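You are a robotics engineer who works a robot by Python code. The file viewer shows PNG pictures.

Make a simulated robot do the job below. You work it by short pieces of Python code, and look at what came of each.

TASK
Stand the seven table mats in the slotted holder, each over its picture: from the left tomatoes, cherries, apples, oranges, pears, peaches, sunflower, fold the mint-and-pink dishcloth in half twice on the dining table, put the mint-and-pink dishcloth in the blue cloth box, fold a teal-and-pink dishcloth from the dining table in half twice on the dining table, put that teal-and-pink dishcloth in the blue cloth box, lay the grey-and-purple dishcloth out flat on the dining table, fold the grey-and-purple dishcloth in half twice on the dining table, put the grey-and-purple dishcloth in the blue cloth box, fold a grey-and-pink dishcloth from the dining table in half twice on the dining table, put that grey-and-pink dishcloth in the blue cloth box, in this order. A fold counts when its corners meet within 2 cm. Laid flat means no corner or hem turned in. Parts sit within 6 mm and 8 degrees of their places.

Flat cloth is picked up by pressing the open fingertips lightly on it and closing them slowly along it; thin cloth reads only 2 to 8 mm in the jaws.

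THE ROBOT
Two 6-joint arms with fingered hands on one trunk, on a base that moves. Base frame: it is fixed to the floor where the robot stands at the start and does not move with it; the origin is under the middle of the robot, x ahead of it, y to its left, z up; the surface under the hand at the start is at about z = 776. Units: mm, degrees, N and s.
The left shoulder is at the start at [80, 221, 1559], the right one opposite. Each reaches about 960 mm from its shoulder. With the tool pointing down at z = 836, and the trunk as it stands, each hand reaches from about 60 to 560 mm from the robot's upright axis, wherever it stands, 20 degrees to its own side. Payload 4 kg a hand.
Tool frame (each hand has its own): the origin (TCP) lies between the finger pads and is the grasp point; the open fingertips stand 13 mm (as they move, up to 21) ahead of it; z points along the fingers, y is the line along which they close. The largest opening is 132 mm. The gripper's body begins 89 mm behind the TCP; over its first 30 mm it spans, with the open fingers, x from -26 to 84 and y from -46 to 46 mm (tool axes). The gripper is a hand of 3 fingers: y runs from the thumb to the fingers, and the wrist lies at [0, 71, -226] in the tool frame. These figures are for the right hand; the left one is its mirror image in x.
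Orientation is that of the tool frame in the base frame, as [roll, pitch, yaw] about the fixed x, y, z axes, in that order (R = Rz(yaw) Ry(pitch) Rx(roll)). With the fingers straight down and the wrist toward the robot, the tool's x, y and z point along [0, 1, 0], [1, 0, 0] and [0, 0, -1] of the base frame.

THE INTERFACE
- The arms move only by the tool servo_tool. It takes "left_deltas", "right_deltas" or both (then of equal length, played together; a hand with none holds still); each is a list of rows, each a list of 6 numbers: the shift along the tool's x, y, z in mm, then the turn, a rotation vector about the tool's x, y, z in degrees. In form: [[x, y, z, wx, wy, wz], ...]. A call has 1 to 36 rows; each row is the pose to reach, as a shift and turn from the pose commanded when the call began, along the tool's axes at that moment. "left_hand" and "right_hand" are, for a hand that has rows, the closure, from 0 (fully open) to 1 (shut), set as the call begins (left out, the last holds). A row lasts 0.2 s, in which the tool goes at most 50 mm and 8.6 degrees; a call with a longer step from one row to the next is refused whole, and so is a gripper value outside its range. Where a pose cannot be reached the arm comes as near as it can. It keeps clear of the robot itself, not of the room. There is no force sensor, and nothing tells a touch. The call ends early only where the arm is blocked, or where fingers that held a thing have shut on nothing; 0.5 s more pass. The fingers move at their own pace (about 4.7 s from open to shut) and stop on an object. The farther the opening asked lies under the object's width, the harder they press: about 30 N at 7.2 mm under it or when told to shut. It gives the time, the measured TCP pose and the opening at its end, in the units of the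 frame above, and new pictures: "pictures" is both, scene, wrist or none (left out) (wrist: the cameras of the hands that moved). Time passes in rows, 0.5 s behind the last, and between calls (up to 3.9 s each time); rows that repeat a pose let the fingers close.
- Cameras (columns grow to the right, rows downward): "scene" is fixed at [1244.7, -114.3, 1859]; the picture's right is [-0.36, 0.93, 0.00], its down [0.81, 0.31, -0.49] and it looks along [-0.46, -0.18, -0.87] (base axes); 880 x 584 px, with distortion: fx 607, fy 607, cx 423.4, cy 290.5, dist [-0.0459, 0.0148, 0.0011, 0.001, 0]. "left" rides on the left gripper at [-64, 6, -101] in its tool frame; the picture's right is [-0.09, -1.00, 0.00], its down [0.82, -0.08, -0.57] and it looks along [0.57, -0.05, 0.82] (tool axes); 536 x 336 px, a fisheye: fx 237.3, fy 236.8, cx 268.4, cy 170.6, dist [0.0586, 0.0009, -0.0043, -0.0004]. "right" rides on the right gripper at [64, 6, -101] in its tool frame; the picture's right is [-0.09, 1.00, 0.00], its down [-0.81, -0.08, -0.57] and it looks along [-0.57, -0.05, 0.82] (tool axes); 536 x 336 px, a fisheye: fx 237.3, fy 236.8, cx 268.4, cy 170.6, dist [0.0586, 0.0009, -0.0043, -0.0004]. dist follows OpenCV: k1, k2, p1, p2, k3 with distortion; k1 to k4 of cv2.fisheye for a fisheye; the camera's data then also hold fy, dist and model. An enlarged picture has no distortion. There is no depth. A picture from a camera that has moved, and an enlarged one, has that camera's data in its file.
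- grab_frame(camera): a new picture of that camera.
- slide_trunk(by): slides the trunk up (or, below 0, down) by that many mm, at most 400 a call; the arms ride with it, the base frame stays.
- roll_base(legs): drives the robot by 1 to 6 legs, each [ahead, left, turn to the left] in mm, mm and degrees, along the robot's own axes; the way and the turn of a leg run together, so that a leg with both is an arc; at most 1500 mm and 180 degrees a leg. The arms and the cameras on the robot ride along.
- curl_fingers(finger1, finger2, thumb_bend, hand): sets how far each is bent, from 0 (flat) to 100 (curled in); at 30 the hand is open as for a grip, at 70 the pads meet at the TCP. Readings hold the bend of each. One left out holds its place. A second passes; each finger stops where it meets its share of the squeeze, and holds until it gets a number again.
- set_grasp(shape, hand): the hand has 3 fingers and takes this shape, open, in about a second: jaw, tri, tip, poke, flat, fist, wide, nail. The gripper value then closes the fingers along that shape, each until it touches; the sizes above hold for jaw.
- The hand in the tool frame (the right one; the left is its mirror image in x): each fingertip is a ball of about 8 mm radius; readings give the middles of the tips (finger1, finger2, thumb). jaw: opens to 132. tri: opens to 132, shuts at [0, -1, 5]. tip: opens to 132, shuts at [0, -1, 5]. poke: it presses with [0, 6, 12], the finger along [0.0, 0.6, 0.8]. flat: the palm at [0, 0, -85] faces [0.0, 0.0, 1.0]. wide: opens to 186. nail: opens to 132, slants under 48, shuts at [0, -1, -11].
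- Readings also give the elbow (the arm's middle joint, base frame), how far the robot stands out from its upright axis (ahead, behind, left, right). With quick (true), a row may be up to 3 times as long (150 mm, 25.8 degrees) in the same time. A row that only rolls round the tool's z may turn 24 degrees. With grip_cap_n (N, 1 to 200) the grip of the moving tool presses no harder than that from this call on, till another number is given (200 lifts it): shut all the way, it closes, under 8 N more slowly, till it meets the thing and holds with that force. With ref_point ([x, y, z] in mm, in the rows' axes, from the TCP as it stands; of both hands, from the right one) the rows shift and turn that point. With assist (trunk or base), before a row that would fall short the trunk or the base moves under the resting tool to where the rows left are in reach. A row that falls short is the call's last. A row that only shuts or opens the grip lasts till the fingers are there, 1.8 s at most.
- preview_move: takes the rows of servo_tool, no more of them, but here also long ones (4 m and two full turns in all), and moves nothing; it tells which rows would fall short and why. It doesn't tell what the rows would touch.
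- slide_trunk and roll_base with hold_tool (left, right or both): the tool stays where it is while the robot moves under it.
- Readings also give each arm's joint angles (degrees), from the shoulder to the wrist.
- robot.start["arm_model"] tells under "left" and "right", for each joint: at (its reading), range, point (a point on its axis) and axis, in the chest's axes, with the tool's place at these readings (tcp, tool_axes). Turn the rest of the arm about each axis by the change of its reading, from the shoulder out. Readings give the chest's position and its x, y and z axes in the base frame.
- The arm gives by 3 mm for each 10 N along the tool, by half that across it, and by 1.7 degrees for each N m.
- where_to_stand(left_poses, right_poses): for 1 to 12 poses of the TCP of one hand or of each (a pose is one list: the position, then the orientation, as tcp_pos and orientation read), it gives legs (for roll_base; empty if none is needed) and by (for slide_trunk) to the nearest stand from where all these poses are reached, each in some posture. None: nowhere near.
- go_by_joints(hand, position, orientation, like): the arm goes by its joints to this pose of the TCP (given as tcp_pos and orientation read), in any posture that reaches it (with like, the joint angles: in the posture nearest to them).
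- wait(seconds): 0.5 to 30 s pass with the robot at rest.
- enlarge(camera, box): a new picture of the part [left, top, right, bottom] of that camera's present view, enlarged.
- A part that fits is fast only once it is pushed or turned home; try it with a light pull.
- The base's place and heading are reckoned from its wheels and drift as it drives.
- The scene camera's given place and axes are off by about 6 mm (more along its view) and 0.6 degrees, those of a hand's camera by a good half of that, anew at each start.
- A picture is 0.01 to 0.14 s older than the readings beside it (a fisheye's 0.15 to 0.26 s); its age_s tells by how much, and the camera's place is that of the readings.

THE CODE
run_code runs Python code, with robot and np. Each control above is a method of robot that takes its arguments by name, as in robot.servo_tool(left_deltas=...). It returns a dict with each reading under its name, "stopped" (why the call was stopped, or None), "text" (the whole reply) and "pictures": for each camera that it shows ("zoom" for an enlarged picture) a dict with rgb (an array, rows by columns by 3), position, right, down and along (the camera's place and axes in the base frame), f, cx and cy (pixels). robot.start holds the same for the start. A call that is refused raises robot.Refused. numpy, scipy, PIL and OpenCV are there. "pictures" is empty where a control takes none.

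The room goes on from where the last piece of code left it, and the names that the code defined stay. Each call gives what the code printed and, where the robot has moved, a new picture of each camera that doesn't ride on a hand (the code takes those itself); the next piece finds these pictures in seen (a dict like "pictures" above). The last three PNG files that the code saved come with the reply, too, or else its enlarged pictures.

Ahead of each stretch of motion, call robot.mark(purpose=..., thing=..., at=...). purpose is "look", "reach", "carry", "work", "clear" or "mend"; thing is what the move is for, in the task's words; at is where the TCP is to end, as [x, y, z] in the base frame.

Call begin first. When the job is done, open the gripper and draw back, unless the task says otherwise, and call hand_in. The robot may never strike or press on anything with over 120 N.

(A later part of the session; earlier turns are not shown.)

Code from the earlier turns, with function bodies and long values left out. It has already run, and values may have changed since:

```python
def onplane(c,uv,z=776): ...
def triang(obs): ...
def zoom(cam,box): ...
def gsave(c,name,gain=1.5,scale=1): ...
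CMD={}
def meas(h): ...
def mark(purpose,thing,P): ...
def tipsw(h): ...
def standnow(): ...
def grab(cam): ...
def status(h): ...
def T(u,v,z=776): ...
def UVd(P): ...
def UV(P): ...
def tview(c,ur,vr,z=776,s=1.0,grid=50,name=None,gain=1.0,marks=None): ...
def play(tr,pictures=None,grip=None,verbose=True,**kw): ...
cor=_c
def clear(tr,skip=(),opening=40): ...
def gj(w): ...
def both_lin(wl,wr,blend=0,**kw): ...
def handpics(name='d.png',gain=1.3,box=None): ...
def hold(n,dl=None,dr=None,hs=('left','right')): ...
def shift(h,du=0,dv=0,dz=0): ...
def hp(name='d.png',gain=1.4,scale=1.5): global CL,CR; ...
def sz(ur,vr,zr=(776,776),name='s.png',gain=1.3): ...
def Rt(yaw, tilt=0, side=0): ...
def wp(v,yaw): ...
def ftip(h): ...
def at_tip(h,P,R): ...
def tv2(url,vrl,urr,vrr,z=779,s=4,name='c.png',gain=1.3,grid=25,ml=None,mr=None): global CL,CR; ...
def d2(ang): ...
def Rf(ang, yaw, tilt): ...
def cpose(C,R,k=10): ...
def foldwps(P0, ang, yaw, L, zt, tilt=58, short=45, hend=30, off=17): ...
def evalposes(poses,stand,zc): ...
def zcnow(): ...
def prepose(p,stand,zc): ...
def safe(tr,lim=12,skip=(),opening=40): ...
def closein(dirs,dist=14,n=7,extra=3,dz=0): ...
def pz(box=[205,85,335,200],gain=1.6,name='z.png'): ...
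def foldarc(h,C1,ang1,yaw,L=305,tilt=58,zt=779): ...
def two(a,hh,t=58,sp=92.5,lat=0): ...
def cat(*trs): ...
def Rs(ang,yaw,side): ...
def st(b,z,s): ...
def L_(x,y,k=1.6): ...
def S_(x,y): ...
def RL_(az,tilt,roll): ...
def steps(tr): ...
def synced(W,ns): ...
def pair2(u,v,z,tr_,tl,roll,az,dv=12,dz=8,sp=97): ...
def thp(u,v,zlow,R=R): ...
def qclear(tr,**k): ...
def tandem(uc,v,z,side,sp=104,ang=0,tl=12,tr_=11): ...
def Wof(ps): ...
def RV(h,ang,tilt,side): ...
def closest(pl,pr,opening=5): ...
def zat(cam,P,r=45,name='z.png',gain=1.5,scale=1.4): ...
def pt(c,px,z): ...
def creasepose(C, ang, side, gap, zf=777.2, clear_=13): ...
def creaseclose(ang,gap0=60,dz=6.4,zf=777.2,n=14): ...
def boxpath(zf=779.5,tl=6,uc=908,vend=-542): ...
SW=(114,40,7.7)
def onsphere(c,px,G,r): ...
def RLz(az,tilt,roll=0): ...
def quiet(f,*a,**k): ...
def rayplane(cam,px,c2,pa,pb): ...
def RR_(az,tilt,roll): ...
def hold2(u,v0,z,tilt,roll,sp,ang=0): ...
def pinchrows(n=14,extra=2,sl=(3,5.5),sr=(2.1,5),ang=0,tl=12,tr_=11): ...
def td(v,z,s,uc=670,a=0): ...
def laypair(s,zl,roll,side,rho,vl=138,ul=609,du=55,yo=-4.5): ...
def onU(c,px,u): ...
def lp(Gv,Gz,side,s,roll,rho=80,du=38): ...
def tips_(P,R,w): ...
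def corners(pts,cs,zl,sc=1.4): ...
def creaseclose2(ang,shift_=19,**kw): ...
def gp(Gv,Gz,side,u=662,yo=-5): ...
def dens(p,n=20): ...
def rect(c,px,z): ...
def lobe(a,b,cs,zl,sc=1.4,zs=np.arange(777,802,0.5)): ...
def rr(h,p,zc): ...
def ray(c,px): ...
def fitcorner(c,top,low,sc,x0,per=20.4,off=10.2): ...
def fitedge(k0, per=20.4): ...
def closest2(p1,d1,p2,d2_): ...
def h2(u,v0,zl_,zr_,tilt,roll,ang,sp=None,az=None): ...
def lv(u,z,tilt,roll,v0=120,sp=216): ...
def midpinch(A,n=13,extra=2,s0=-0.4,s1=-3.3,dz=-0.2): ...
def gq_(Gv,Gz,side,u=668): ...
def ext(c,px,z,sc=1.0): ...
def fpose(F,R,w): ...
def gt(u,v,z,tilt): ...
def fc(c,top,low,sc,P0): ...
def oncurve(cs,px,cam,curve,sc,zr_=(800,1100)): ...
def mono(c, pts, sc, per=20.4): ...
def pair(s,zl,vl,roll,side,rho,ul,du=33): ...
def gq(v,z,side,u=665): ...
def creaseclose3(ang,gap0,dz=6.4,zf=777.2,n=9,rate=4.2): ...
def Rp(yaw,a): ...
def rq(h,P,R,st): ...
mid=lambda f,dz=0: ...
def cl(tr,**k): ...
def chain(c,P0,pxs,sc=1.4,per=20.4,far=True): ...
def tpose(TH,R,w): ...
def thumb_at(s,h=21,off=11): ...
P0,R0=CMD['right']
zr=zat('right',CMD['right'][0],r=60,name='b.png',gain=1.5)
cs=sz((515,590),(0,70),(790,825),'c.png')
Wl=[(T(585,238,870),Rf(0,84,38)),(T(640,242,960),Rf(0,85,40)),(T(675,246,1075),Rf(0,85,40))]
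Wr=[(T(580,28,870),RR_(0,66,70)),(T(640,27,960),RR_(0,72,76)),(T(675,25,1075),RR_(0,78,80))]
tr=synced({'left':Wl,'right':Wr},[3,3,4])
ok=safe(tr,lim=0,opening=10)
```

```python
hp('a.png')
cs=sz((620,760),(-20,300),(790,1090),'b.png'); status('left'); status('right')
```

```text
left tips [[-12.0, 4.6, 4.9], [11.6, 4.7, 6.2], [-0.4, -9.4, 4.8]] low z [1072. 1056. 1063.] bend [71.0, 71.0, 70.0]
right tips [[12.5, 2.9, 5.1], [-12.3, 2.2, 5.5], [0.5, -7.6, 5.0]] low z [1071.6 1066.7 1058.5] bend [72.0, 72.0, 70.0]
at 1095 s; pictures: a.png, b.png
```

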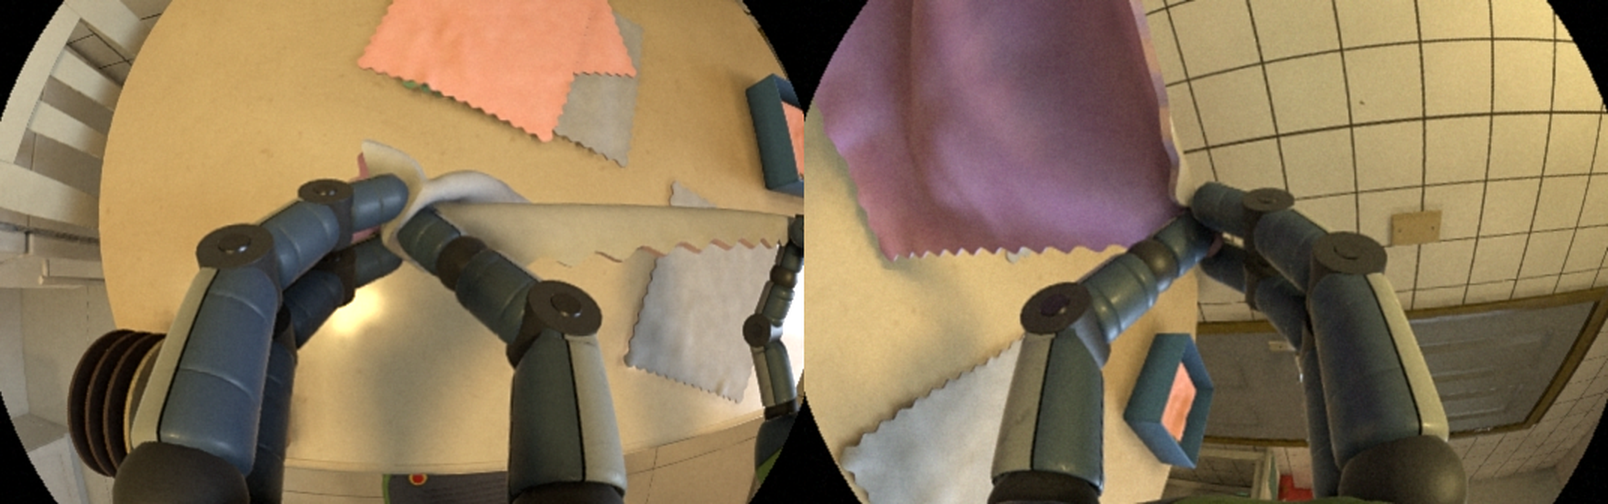

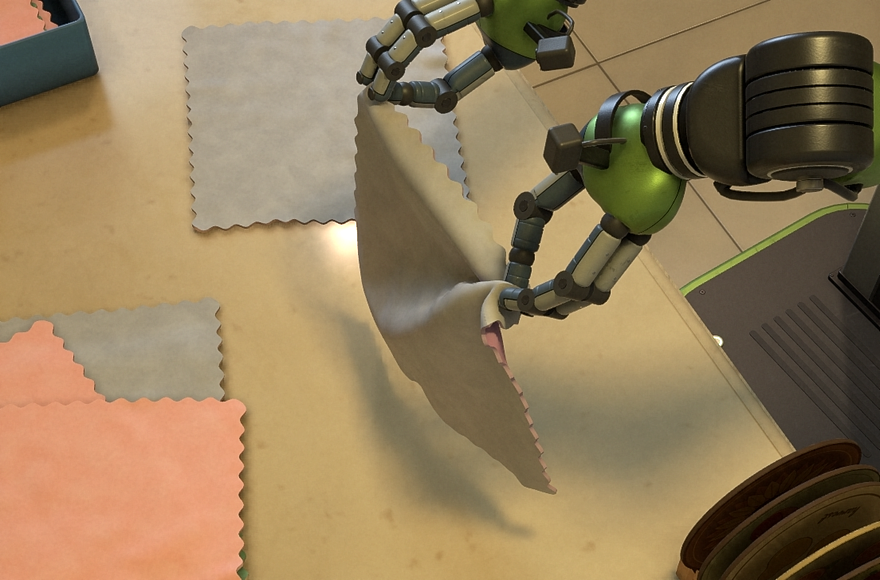

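```python
Wl=[(T(738,238,1055),Rf(0,85,40)),(T(712,236,1005),Rf(0,85,40)),(T(628,236,918),Rf(0,85,40)),(T(545,236,843),Rf(0,84,38)),(T(492,235,806),Rf(0,83,34))]
Wr=[(T(732,19,1070),RR_(0,78,80)),(T(700,17,1018),RR_(0,76,79)),(T(612,17,928),RR_(0,70,76)),(T(525,17,850),RR_(0,65,72)),(T(470,17,808),RR_(0,62,70))]
tr=synced({'left':Wl,'right':Wr},[3,2,4,4,4]); ok=safe(tr,lim=0,opening=10); print(ok)
print([round(np.linalg.norm(a[0]-b[0])) for a,b in zip(tr['left'],tr['right'])])
```

```text
clear: {'mats left': 30, 'table left': 46, 'table right': 4}
True
[221, 220, 219, 220, 220, 220, 220, 220, 220, 220, 220, 220, 220, 220, 219, 219, 219]
at 1095 s; pictures: none, as the robot has not moved
```

```python
Wr[-1]=(T(470,17,811),RR_(0,62,69))
tr=synced({'left':Wl,'right':Wr},[3,2,4,4,4]); ok=safe(tr,lim=0,opening=10)
if ok:
    mark('work','grey-and-purple dishcloth',Wr[-1][0]); r=play(tr)
```

```text
clear: {'mats left': 30, 'table left': 46, 'table right': 7}
left at [492.2 235.2 806.7] err [0.2 0.2 0.7] ang [-0.1  0.  -0.3] w 0.0 t 1099.1
right at [469.4  16.2 810.7] err [-0.6 -0.8 -0.3] ang [ 0.1  0.1 -0. ] w 0.0 t 1099.1
at 1099 s; pictures: scene
```

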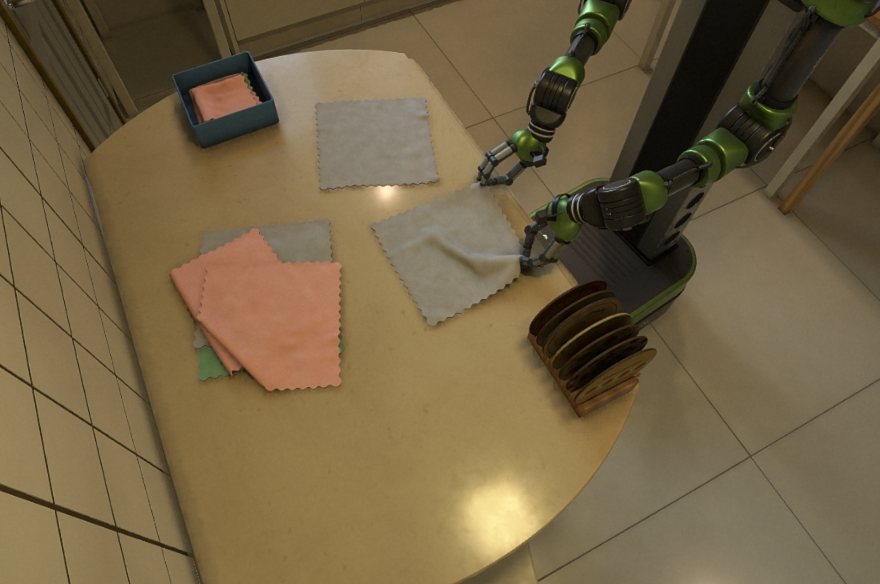

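```python
hp('a.png')
cs=sz((420,780),(-30,300),(776,800),'b.png'); tview(cs,(400,800),(-60,320),778,2.2,name='c.png',gain=1.3);
```

```text
at 1099 s; pictures: a.png, b.png, c.png
```

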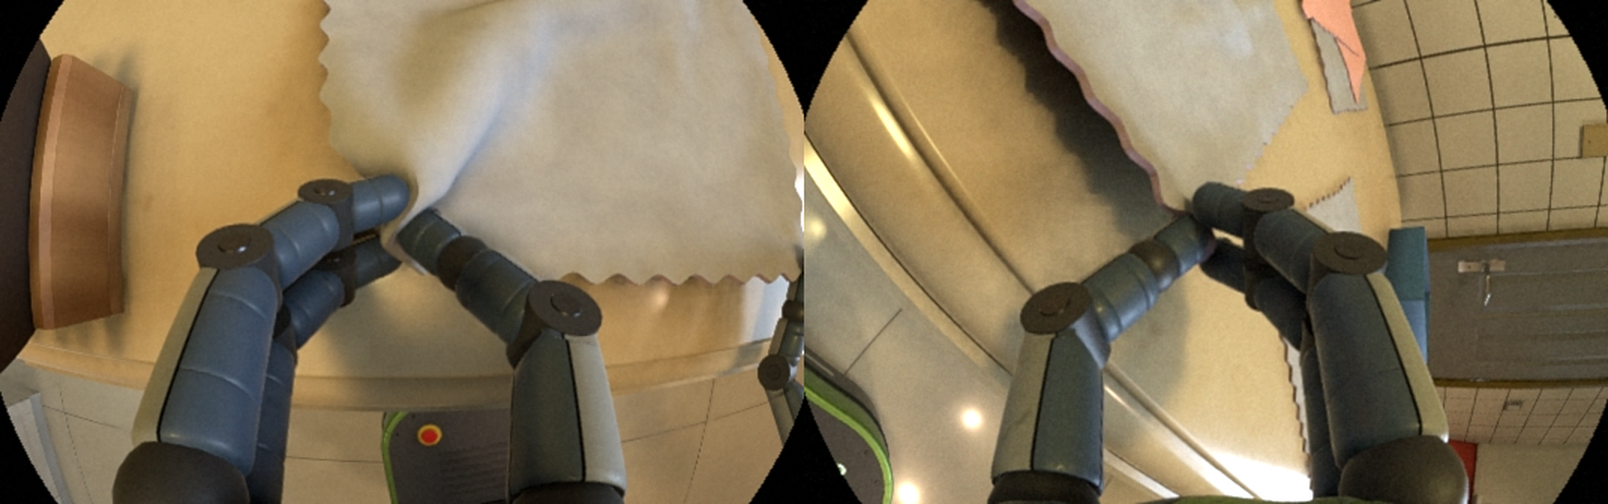

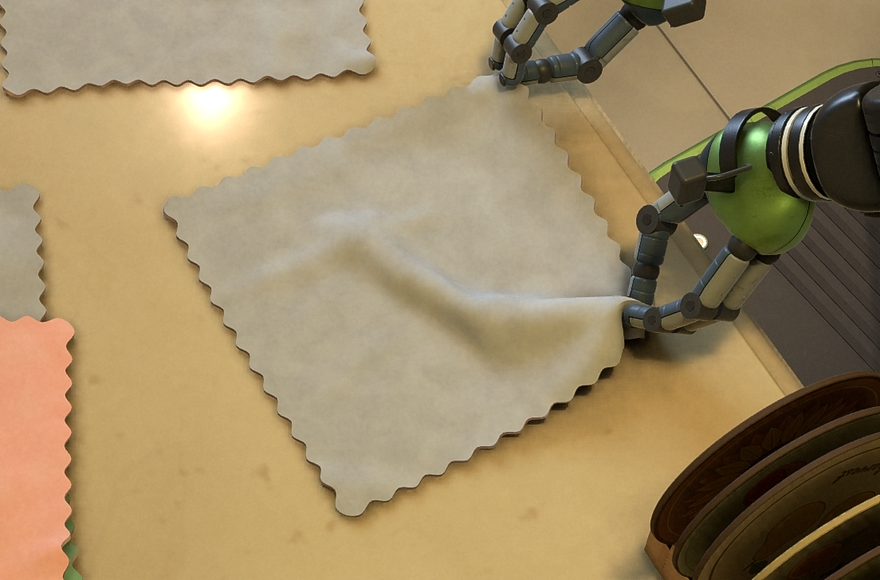

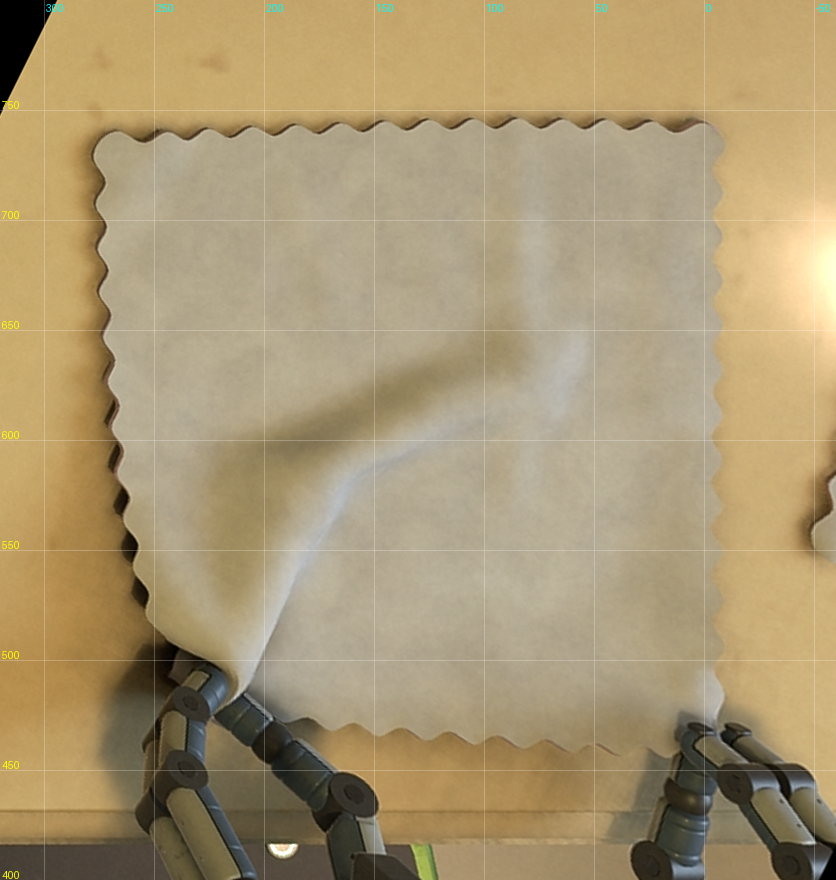

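```python
Wl=[(T(468,237,795),Rf(0,83,22))]; Wr=[(T(450,17,804),RR_(0,62,69))]
tr=synced({'left':Wl,'right':Wr},[3]); ok=safe(tr,lim=0,opening=10); print(tips_(*Wl[0],0))
if ok:
    play(tr)
    P0,R0=CMD['left']; y=R0[:,1].copy(); y[2]=0
    play({'left':[(P0+y*min(16,3.0*(i+1)),R0) for i in range(7)]},grip={'left':gj(32)}); status('left')
hp('a.png')
cs=sz((420,780),(-30,300),(776,800),'b.png'); tview(cs,(400,800),(-60,320),778,2.2,name='c.png',gain=1.3);
```

```text
clear: {'mats left': 28, 'table left': 38, 'table right': 0}
[array([459.7, 246.4, 786.3]), array([481.8, 243.5, 795.2]), array([468.5, 228.1, 790.9])]
left at [467.5 237.1 796.2] err [-0.5  0.1  1.2] ang [-0.  -0.4  0.1] w 0.0 t 1100.2
right at [450.   15.9 803.9] err [ 0.  -1.1 -0.1] ang [ 0. -0. -0.] w 0.0 t 1100.2
left at [469.7 253.  795.3] err [-0.1  0.1  0.3] ang [ 0.1 -0.3  0.1] w 33.1 t 1102.0
left tips [[-12.1, 24.2, 4.8], [11.8, 23.7, 5.1], [-0.1, -24.8, 3.6]] low z [788.5 779.2 781.9] bend [60.0, 60.0, 60.0]
at 1102 s; pictures: scene, a.png, b.png, c.png
```

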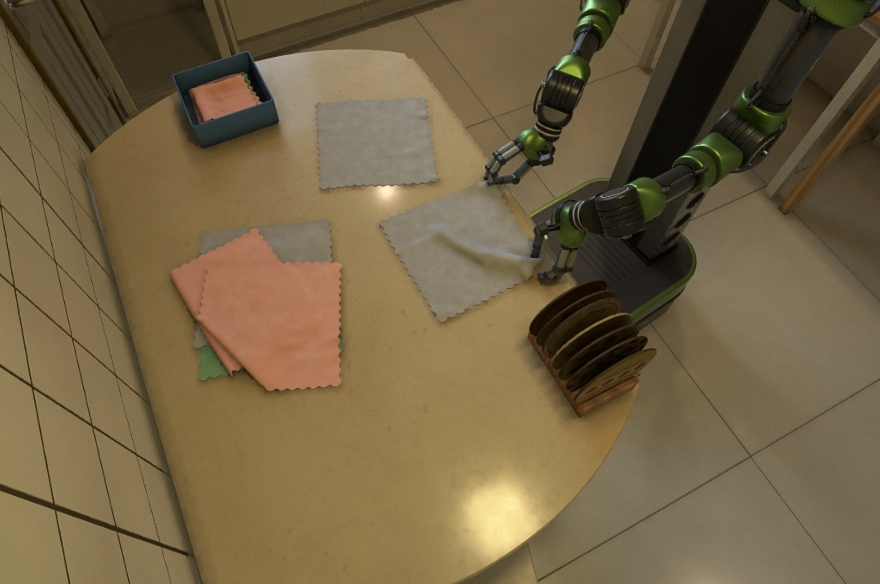

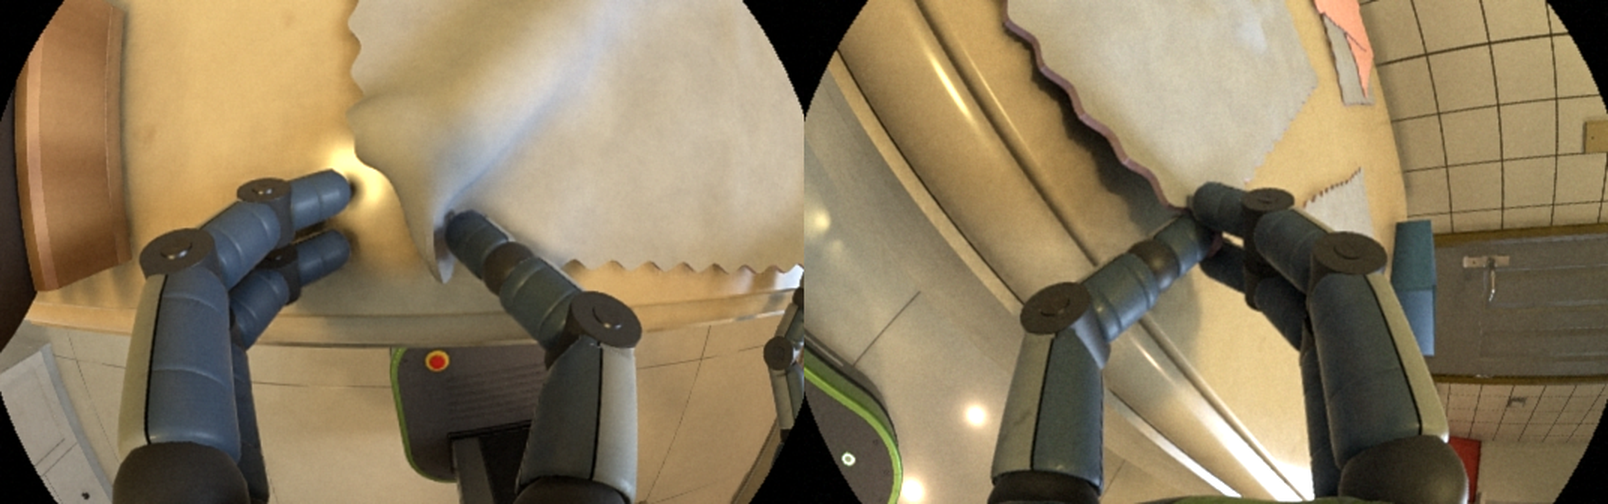

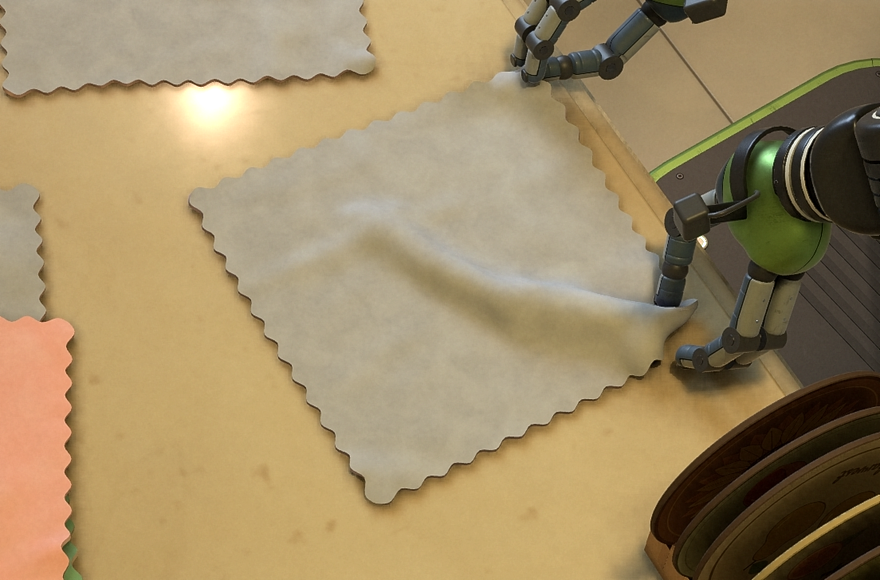

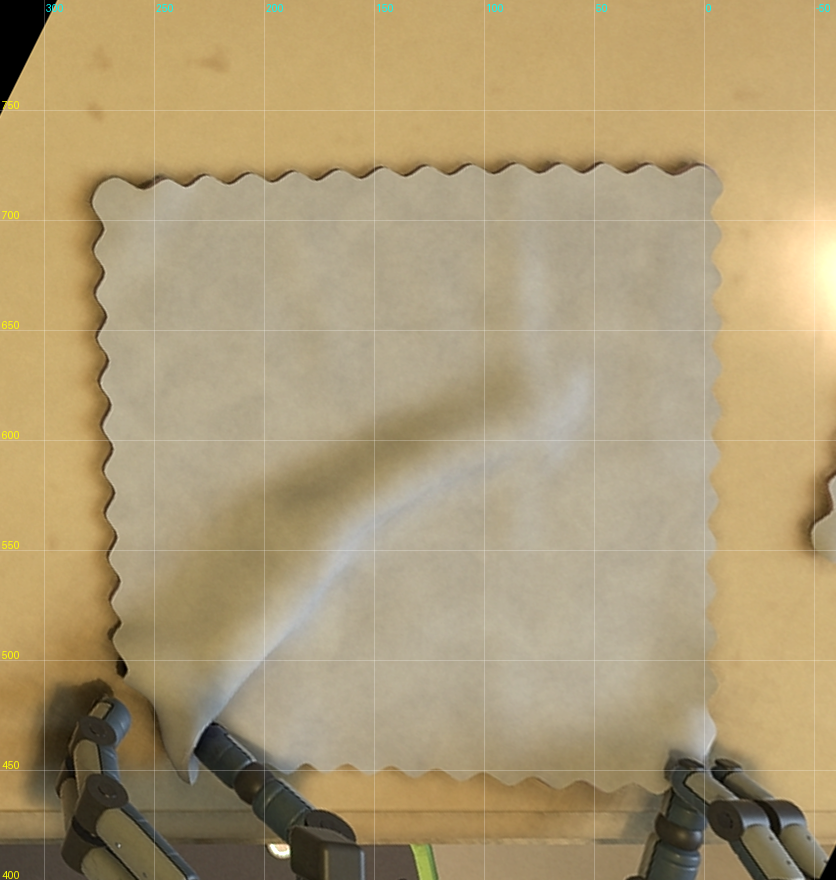

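```python
cs=sz((430,530),(200,300),(776,800),'b.png')
zl=zat('left',T(470,245,790),r=75,name='a.png',gain=1.3)
zr=zat('right',T(465,225,790),r=35,name='c.png',gain=1.3)
```

```text
at 1102 s; pictures: b.png, a.png, c.png
```

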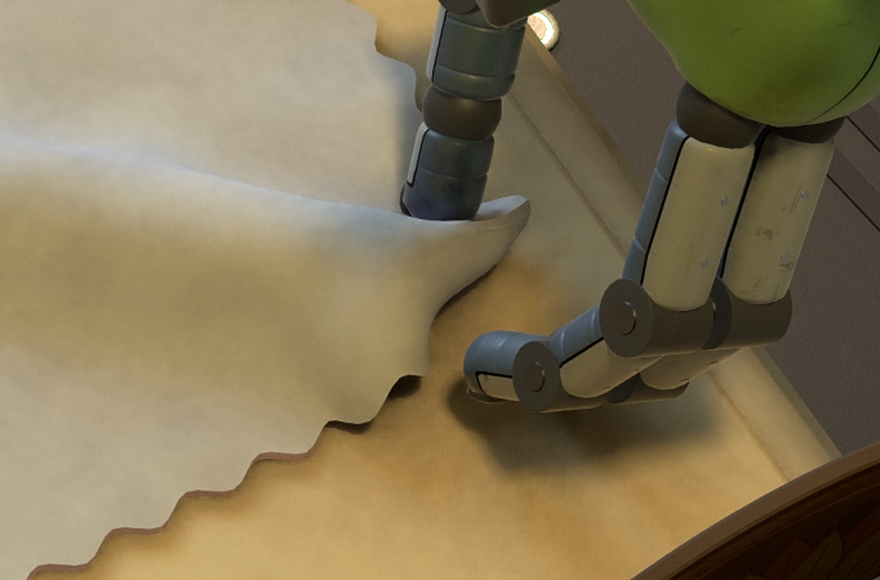

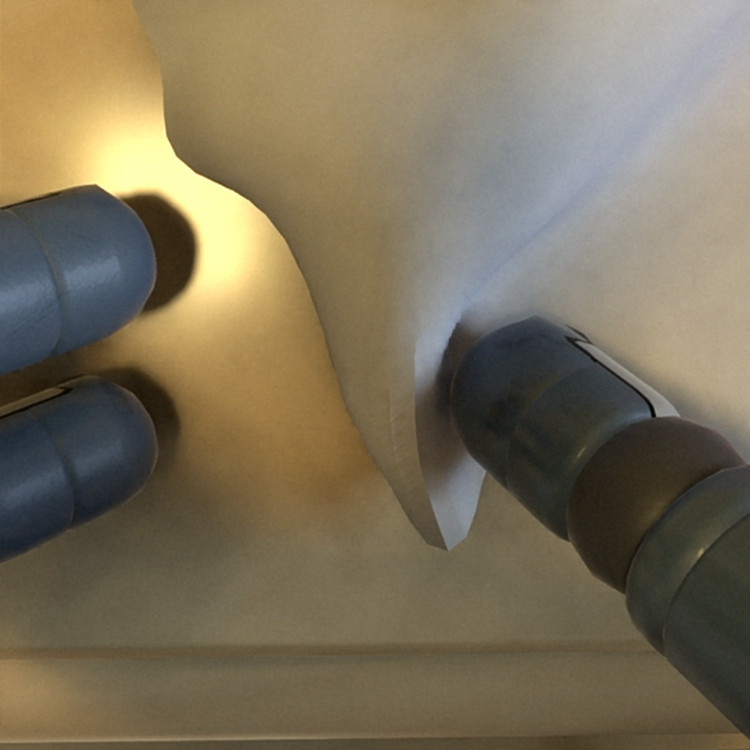

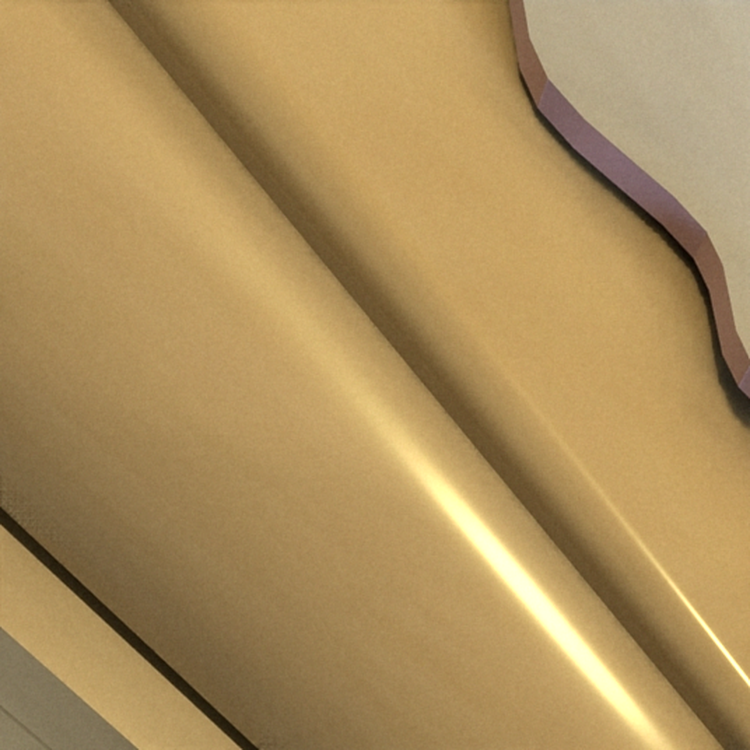

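```python
P0,R0=CMD['left']
mark('clear','grey-and-purple dishcloth',T(455,250,835))
play(synced({'left':[(T(466,247,812),R0),(T(452,250,838),Rf(0,83,26))]},[2,2]))
hp('a.png')
cs=sz((420,780),(-30,300),(776,800),'b.png'); zl=zat('left',T(470,245,790),r=70,name='c.png',gain=1.3)
```

```text
left at [451.9 249.8 838.4] err [-0.1 -0.2  0.4] ang [ 0.3 -0.   0. ] w 32.4 t 1103.4
at 1103 s; pictures: scene, a.png, b.png, c.png
```

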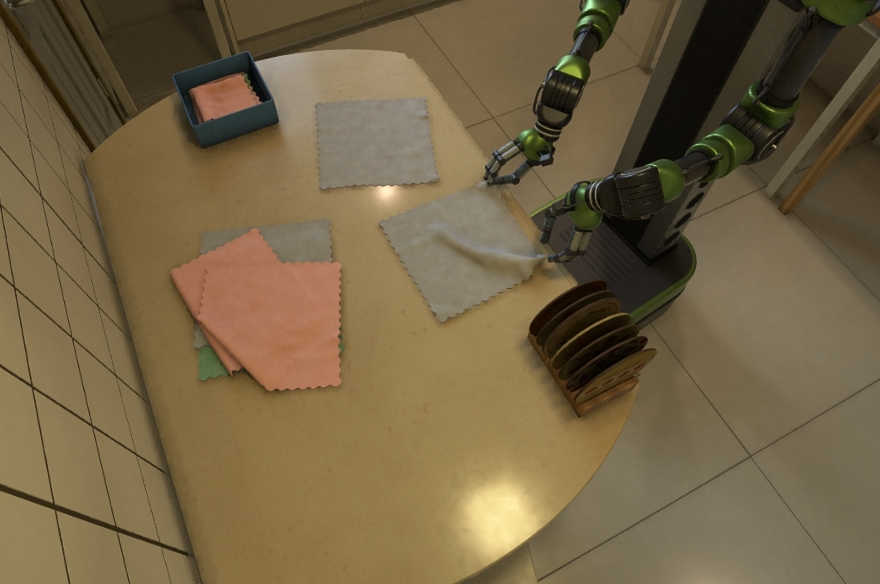

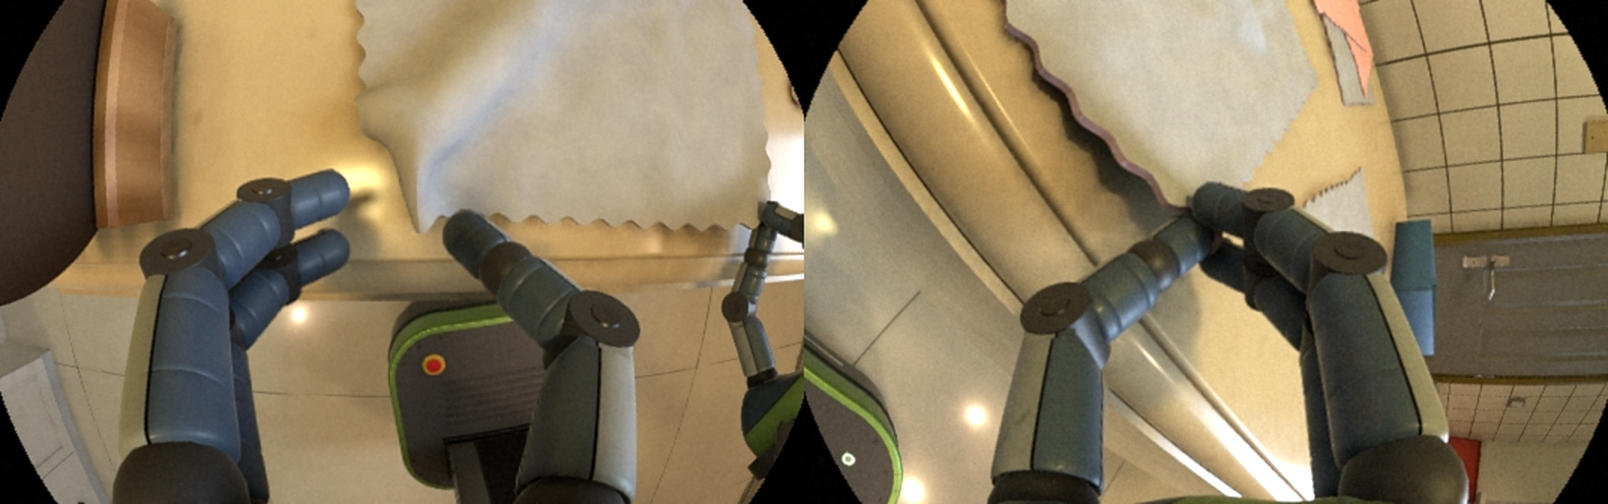

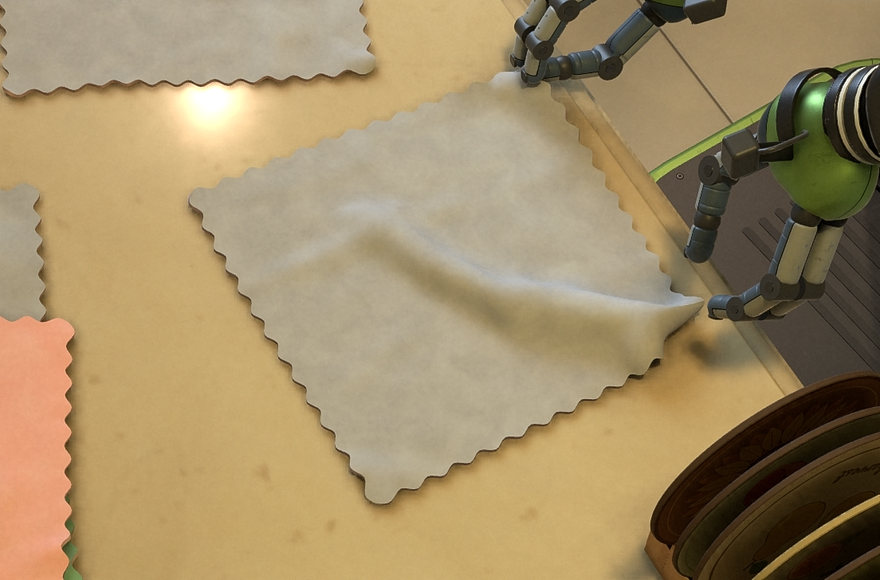

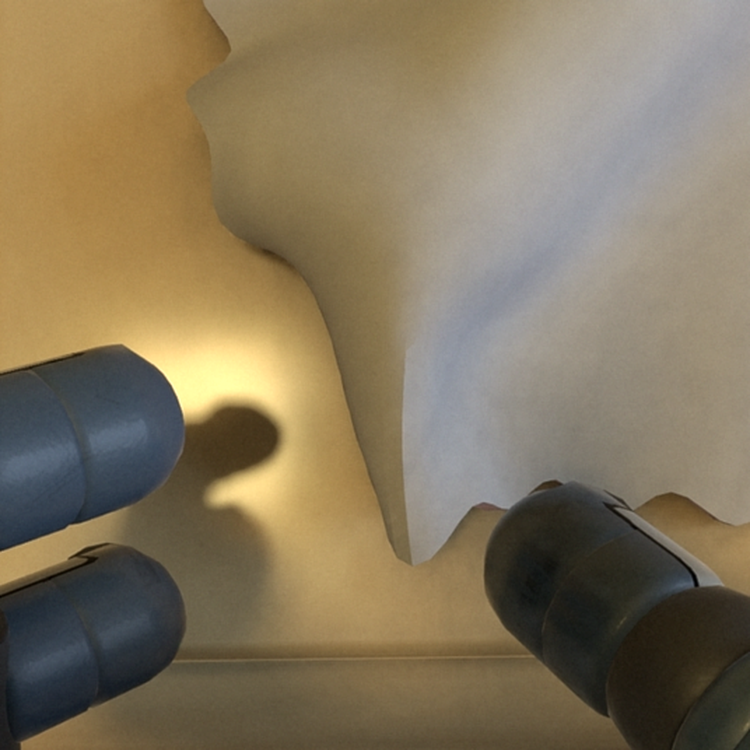

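```python
CLx=grab('left'); CRx=grab('right')
zl=zat('left',T(420,160,770),r=30,name='a.png',gain=1.3)
zr=zat('right',T(420,110,770),r=50,name='b.png',gain=1.3)
cs=sz((395,445),(100,150),(770,776),'c.png')
print(UV(zl['position']),UV(zr['position']))
```

```text
[464.4 246.5 956.1] [371.6  76.5 878.4]
at 1103 s; pictures: a.png, b.png, c.png
```

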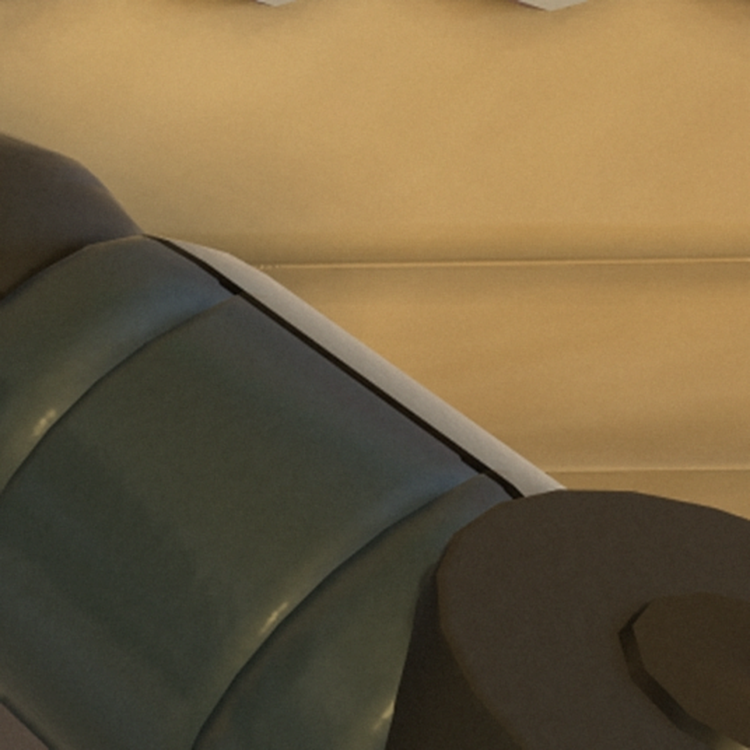

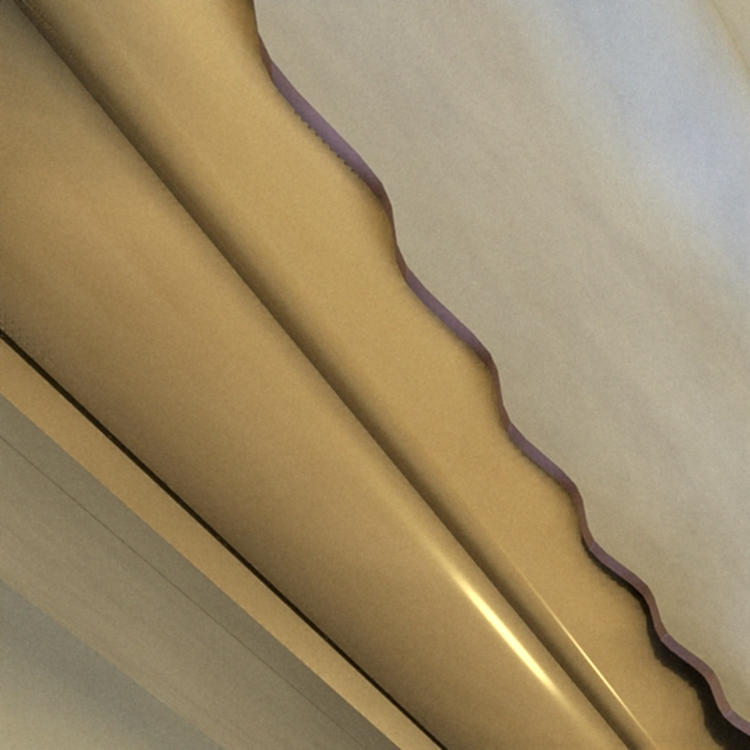

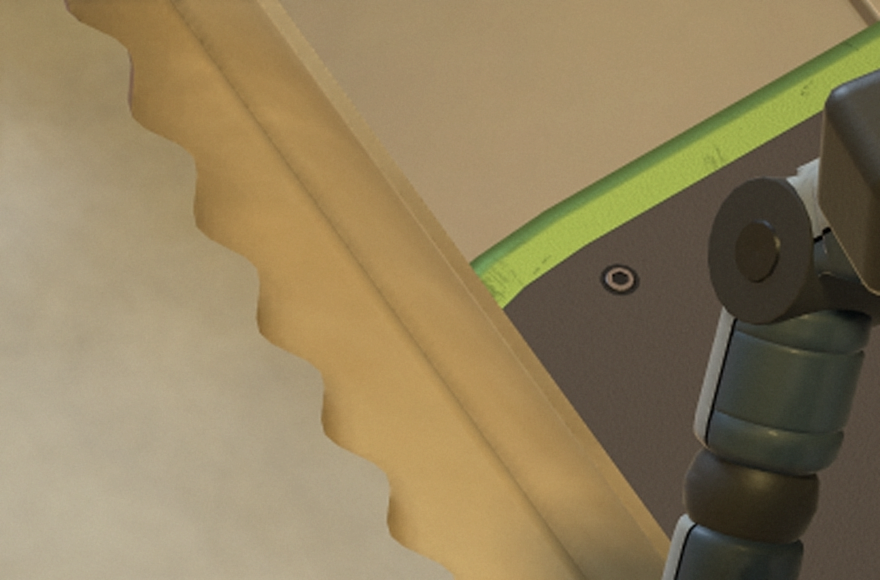

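```python
def uz(c,px,sc,zs=(776,766,756,746,736)):
    return [round(float(UV(np.ravel(onplane(c,np.array(px,float)/sc,z)))[0]),1) for z in zs]
print('z 776 766 756 746 736')
for n,c,px,sc in [('L top edge',zl,(600,262),1.4),('L mould out',zl,(650,470),1.4),
   ('R top hl',zr,(590,660),1.4),('R step bottom',zr,(330,385),1.4),('R dark line',zr,(200,520),1.4),('R lip bottom',zr,(200,572),1.4),('R apron1',zr,(150,560),1.4),('R apron bottom',zr,(100,655),1.4),
   ('S top',cs,(370,275),1),('S mould',cs,(450,268),1),('S outer',cs,(470,262),1)]:
    print(n,uz(c,px,sc))
print('L outer', uz(CLx,(400,199),1), uz(CLx,(200,200),1))
gsave(zoom('left',[150,150,250,220]),'a.png',1.3,1.4)
```

```text
z 776 766 756 746 736
L top edge [429.8, 427.9, 426.0, 424.1, 422.1]
L mould out [413.8, 411.0, 408.1, 405.3, 402.5]
R top hl [431.1, 436.9, 442.7, 448.5, 454.3]
R step bottom [425.6, 430.9, 436.1, 441.4, 446.7]
R dark line [398.7, 401.4, 404.0, 406.7, 409.3]
R lip bottom [394.0, 396.2, 398.4, 400.6, 402.8]
R apron1 [391.3, 393.3, 395.2, 397.1, 399.1]
R apron bottom [380.2, 381.0, 381.9, 382.7, 383.6]
S top [429.4, 424.2, 419.0, 413.8, 408.6]
S mould [418.0, 412.7, 407.4, 402.1, 396.7]
S outer [414.7, 409.4, 404.0, 398.7, 393.4]
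L outer [407.0, 403.8, 400.7, 397.5, 394.3] [411.8, 408.9, 405.9, 403.0, 400.1]
at 1103 s; pictures: a.png
```

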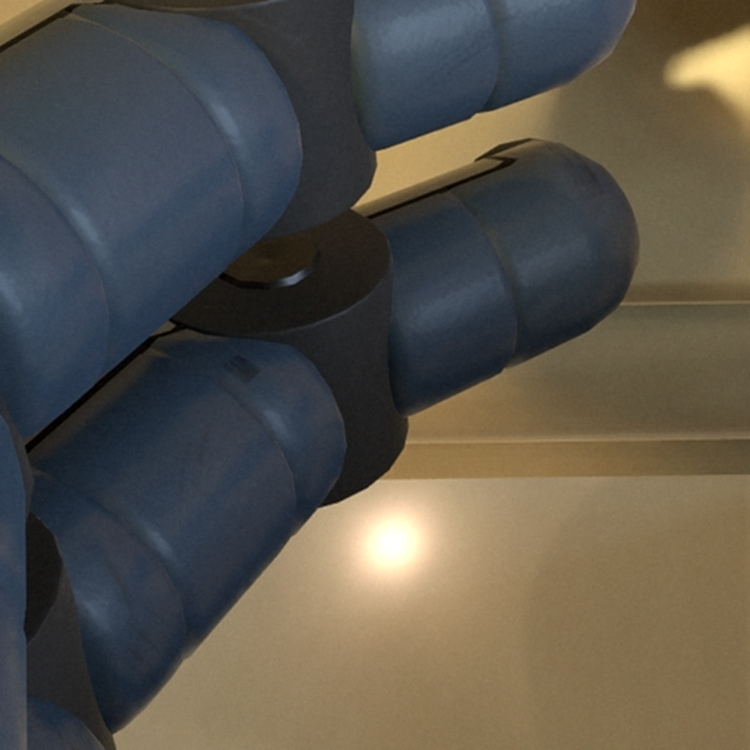

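```python
print(np.round(UVd(RL_(0,0,90).T),2) if False else [UVd(RL_(0,0,90)[:,i]).round(2) for i in range(3)],[UVd(RR_(0,0,90)[:,i]).round(2) for i in range(3)])
for st,nm in ((standnow(),'SV'),(SW,'SW')):
  for u in (470,520,570,620):
    print(nm,u,'L',[rq('left',(u,250,790),RL_(a,0,90),st) for a in (0,-20,-45)],'R',[rq('right',(u,20,790),RR_(a,0,90),st) for a in (0,20,45)])
```

```text
[array([-0.,  1.,  0.]), array([1., 0., 0.]), array([ 0.,  0., -1.])] [array([0., 1., 0.]), array([ 1., -0.,  0.]), array([ 0.,  0., -1.])]
SV 470 L [None, None, None] R [None, None, None]
SV 520 L [None, None, None] R [None, None, None]
SV 570 L [None, None, [-13, 41, 39, -25, -111, -41]] R [None, None, None]
SV 620 L [None, None, None] R [None, None, None]
SW 470 L [None, None, None] R [None, None, None]
SW 520 L [None, None, None] R [None, None, None]
SW 570 L [None, None, None] R [None, None, None]
SW 620 L [None, None, None] R [None, None, None]
at 1103 s; pictures: none, as the robot has not moved
```

```python
for st,nm in ((standnow(),'SV'),(SW,'SW')):
  for (u,z) in ((470,790),(560,790),(640,790),(600,1050),(740,900)):
    for t in (0,25):
        L=[y for y in range(0,360,15) if rq('left',(u,250,z),Rf(0,y,t),st)]; R=[y for y in range(0,360,15) if rq('right',(u,20,z),Rf(0,y,t),st)]
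        f=lambda a:''.join('#' if y in a else '.' for y in range(0,360,15))
        print(nm,u,z,t,'L',f(L),'R',f(R))
```

```text
SV 470 790 0 L .....#######.#######.... R .......#######.######...
SV 470 790 25 L ..##########.##########. R .....#########.#########
SV 560 790 0 L ....########.########... R ......#######.########..
SV 560 790 25 L ############.########### R #..###########.#########
SV 640 790 0 L ......######.#####...... R .......######.#######...
SV 640 790 25 L ############.########### R ########################
SV 600 1050 0 L .......####..####....... R .........####..####.....
SV 600 1050 25 L ......######.######..... R .......######.######....
SV 740 900 0 L .........###.###........ R .........####.####......
SV 740 900 25 L ...#########.#########.. R #############.##########
SW 470 790 0 L ......######.######..... R ........######.#######..
SW 470 790 25 L ..####################.. R #......#################
SW 560 790 0 L .....#######.######..... R .......#######.######...
SW 560 790 25 L ..####################.. R ......##################
SW 640 790 0 L .....#######.#######.... R .......#######.#######..
SW 640 790 25 L ..##########.##########. R .....#########.#########
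SW 600 1050 0 L .........##..###........ R ...........##..##.......
SW 600 1050 25 L .......#####.#####...... R .........####..####.....
SW 740 900 0 L .....#######.######..... R .......######.######....
SW 740 900 25 L ....########.########... R ......################..
at 1103 s; pictures: none, as the robot has not moved
```

```python
Wr=[(T(490,25,890),RR_(0,68,74)),(T(565,35,1020),RR_(0,77,80)),(T(630,40,1140),RR_(0,82,85))]
Wl=[(T(440,240,885),Rf(0,86,42)),(T(445,210,915),RL_(-3,58,0)),(T(465,170,925),RL_(-6,70,0))]
tr=synced({'left':Wl,'right':Wr},[3,4,5]); ok=safe(tr,lim=0,opening=32); print(ok)
if ok:
    mark('mend','grey-and-purple dishcloth',Wr[-1][0]); r=play(tr)
```

```text
clear: {'col left': 26, 'table right': 9}
True
left at [464.7 170.5 925.4] err [-0.3  0.5  0.4] ang [ 0.  -0.1 -0.1] w 33.1 t 1106.7
right at [ 629.    39.2 1140.2] err [-1.  -0.8  0.2] ang [-0.1 -0.1  0.2] w 0.0 t 1106.7
at 1107 s; pictures: scene
```

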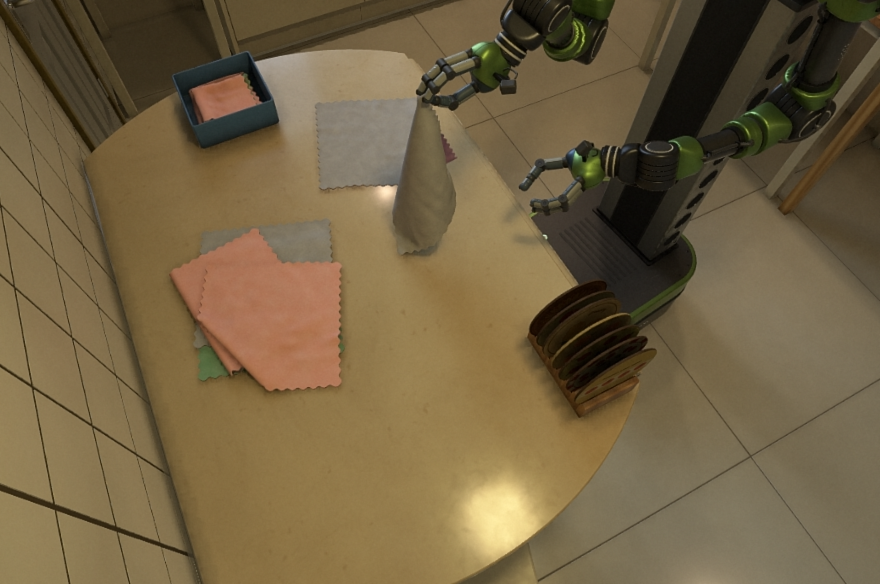

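```python
hp('a.png')
cs=sz((540,700),(-40,160),(790,1150),'b.png')
```

```text
at 1109 s; pictures: a.png, b.png
```

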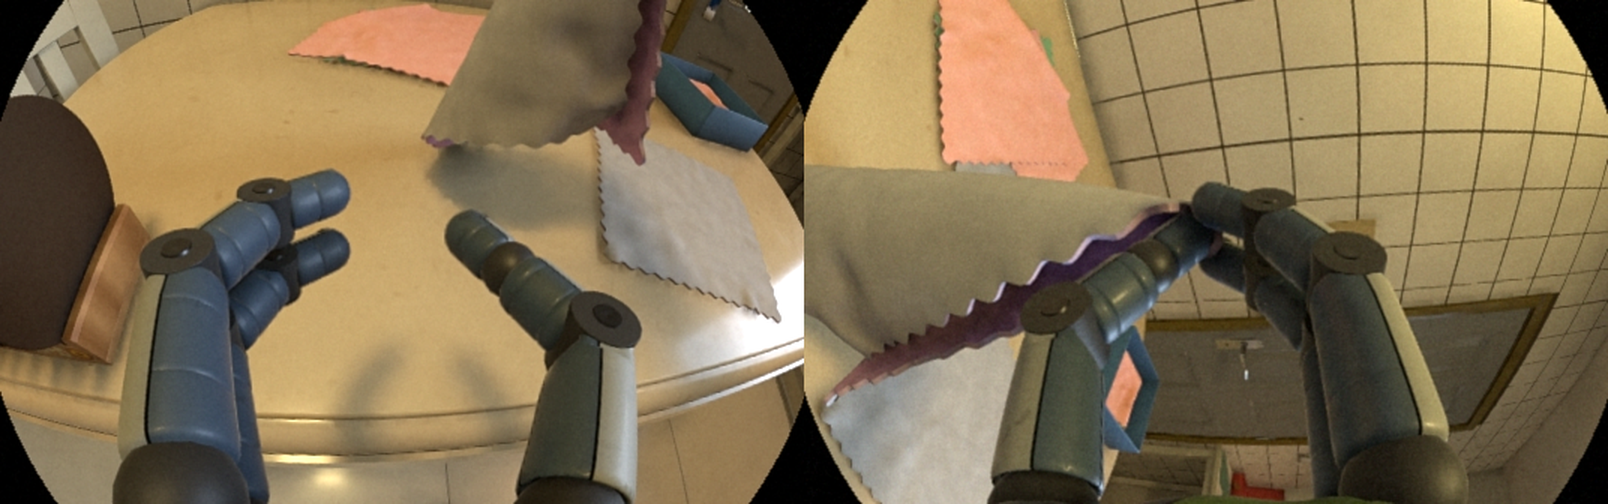

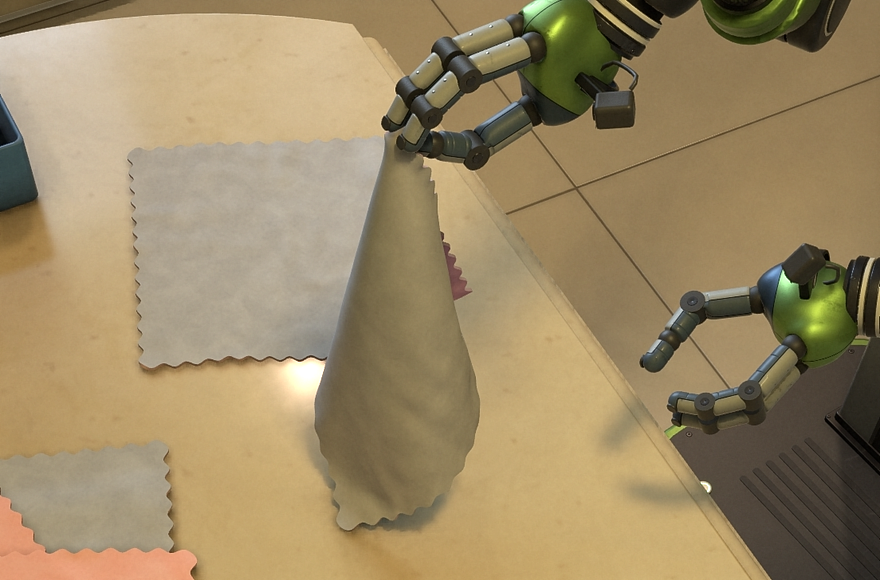

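```python
zl=zoom('left',[350,0,480,125]); gsave(zl,'a.png',1.7,1.4); zl=cor(zl,'left')
zr=zoom('right',[0,190,130,300]); gsave(zr,'b.png',1.7,1.4); zr=cor(zr,'right')
cs=sz((550,620),(-30,60),(880,980),'c.png'); print(UV(zl['position']),UV(zr['position']))
```

```text
[ 392.7  182.  1018.5] [ 526.9  105.8 1165.9]
at 1111 s; pictures: a.png, b.png, c.png
```

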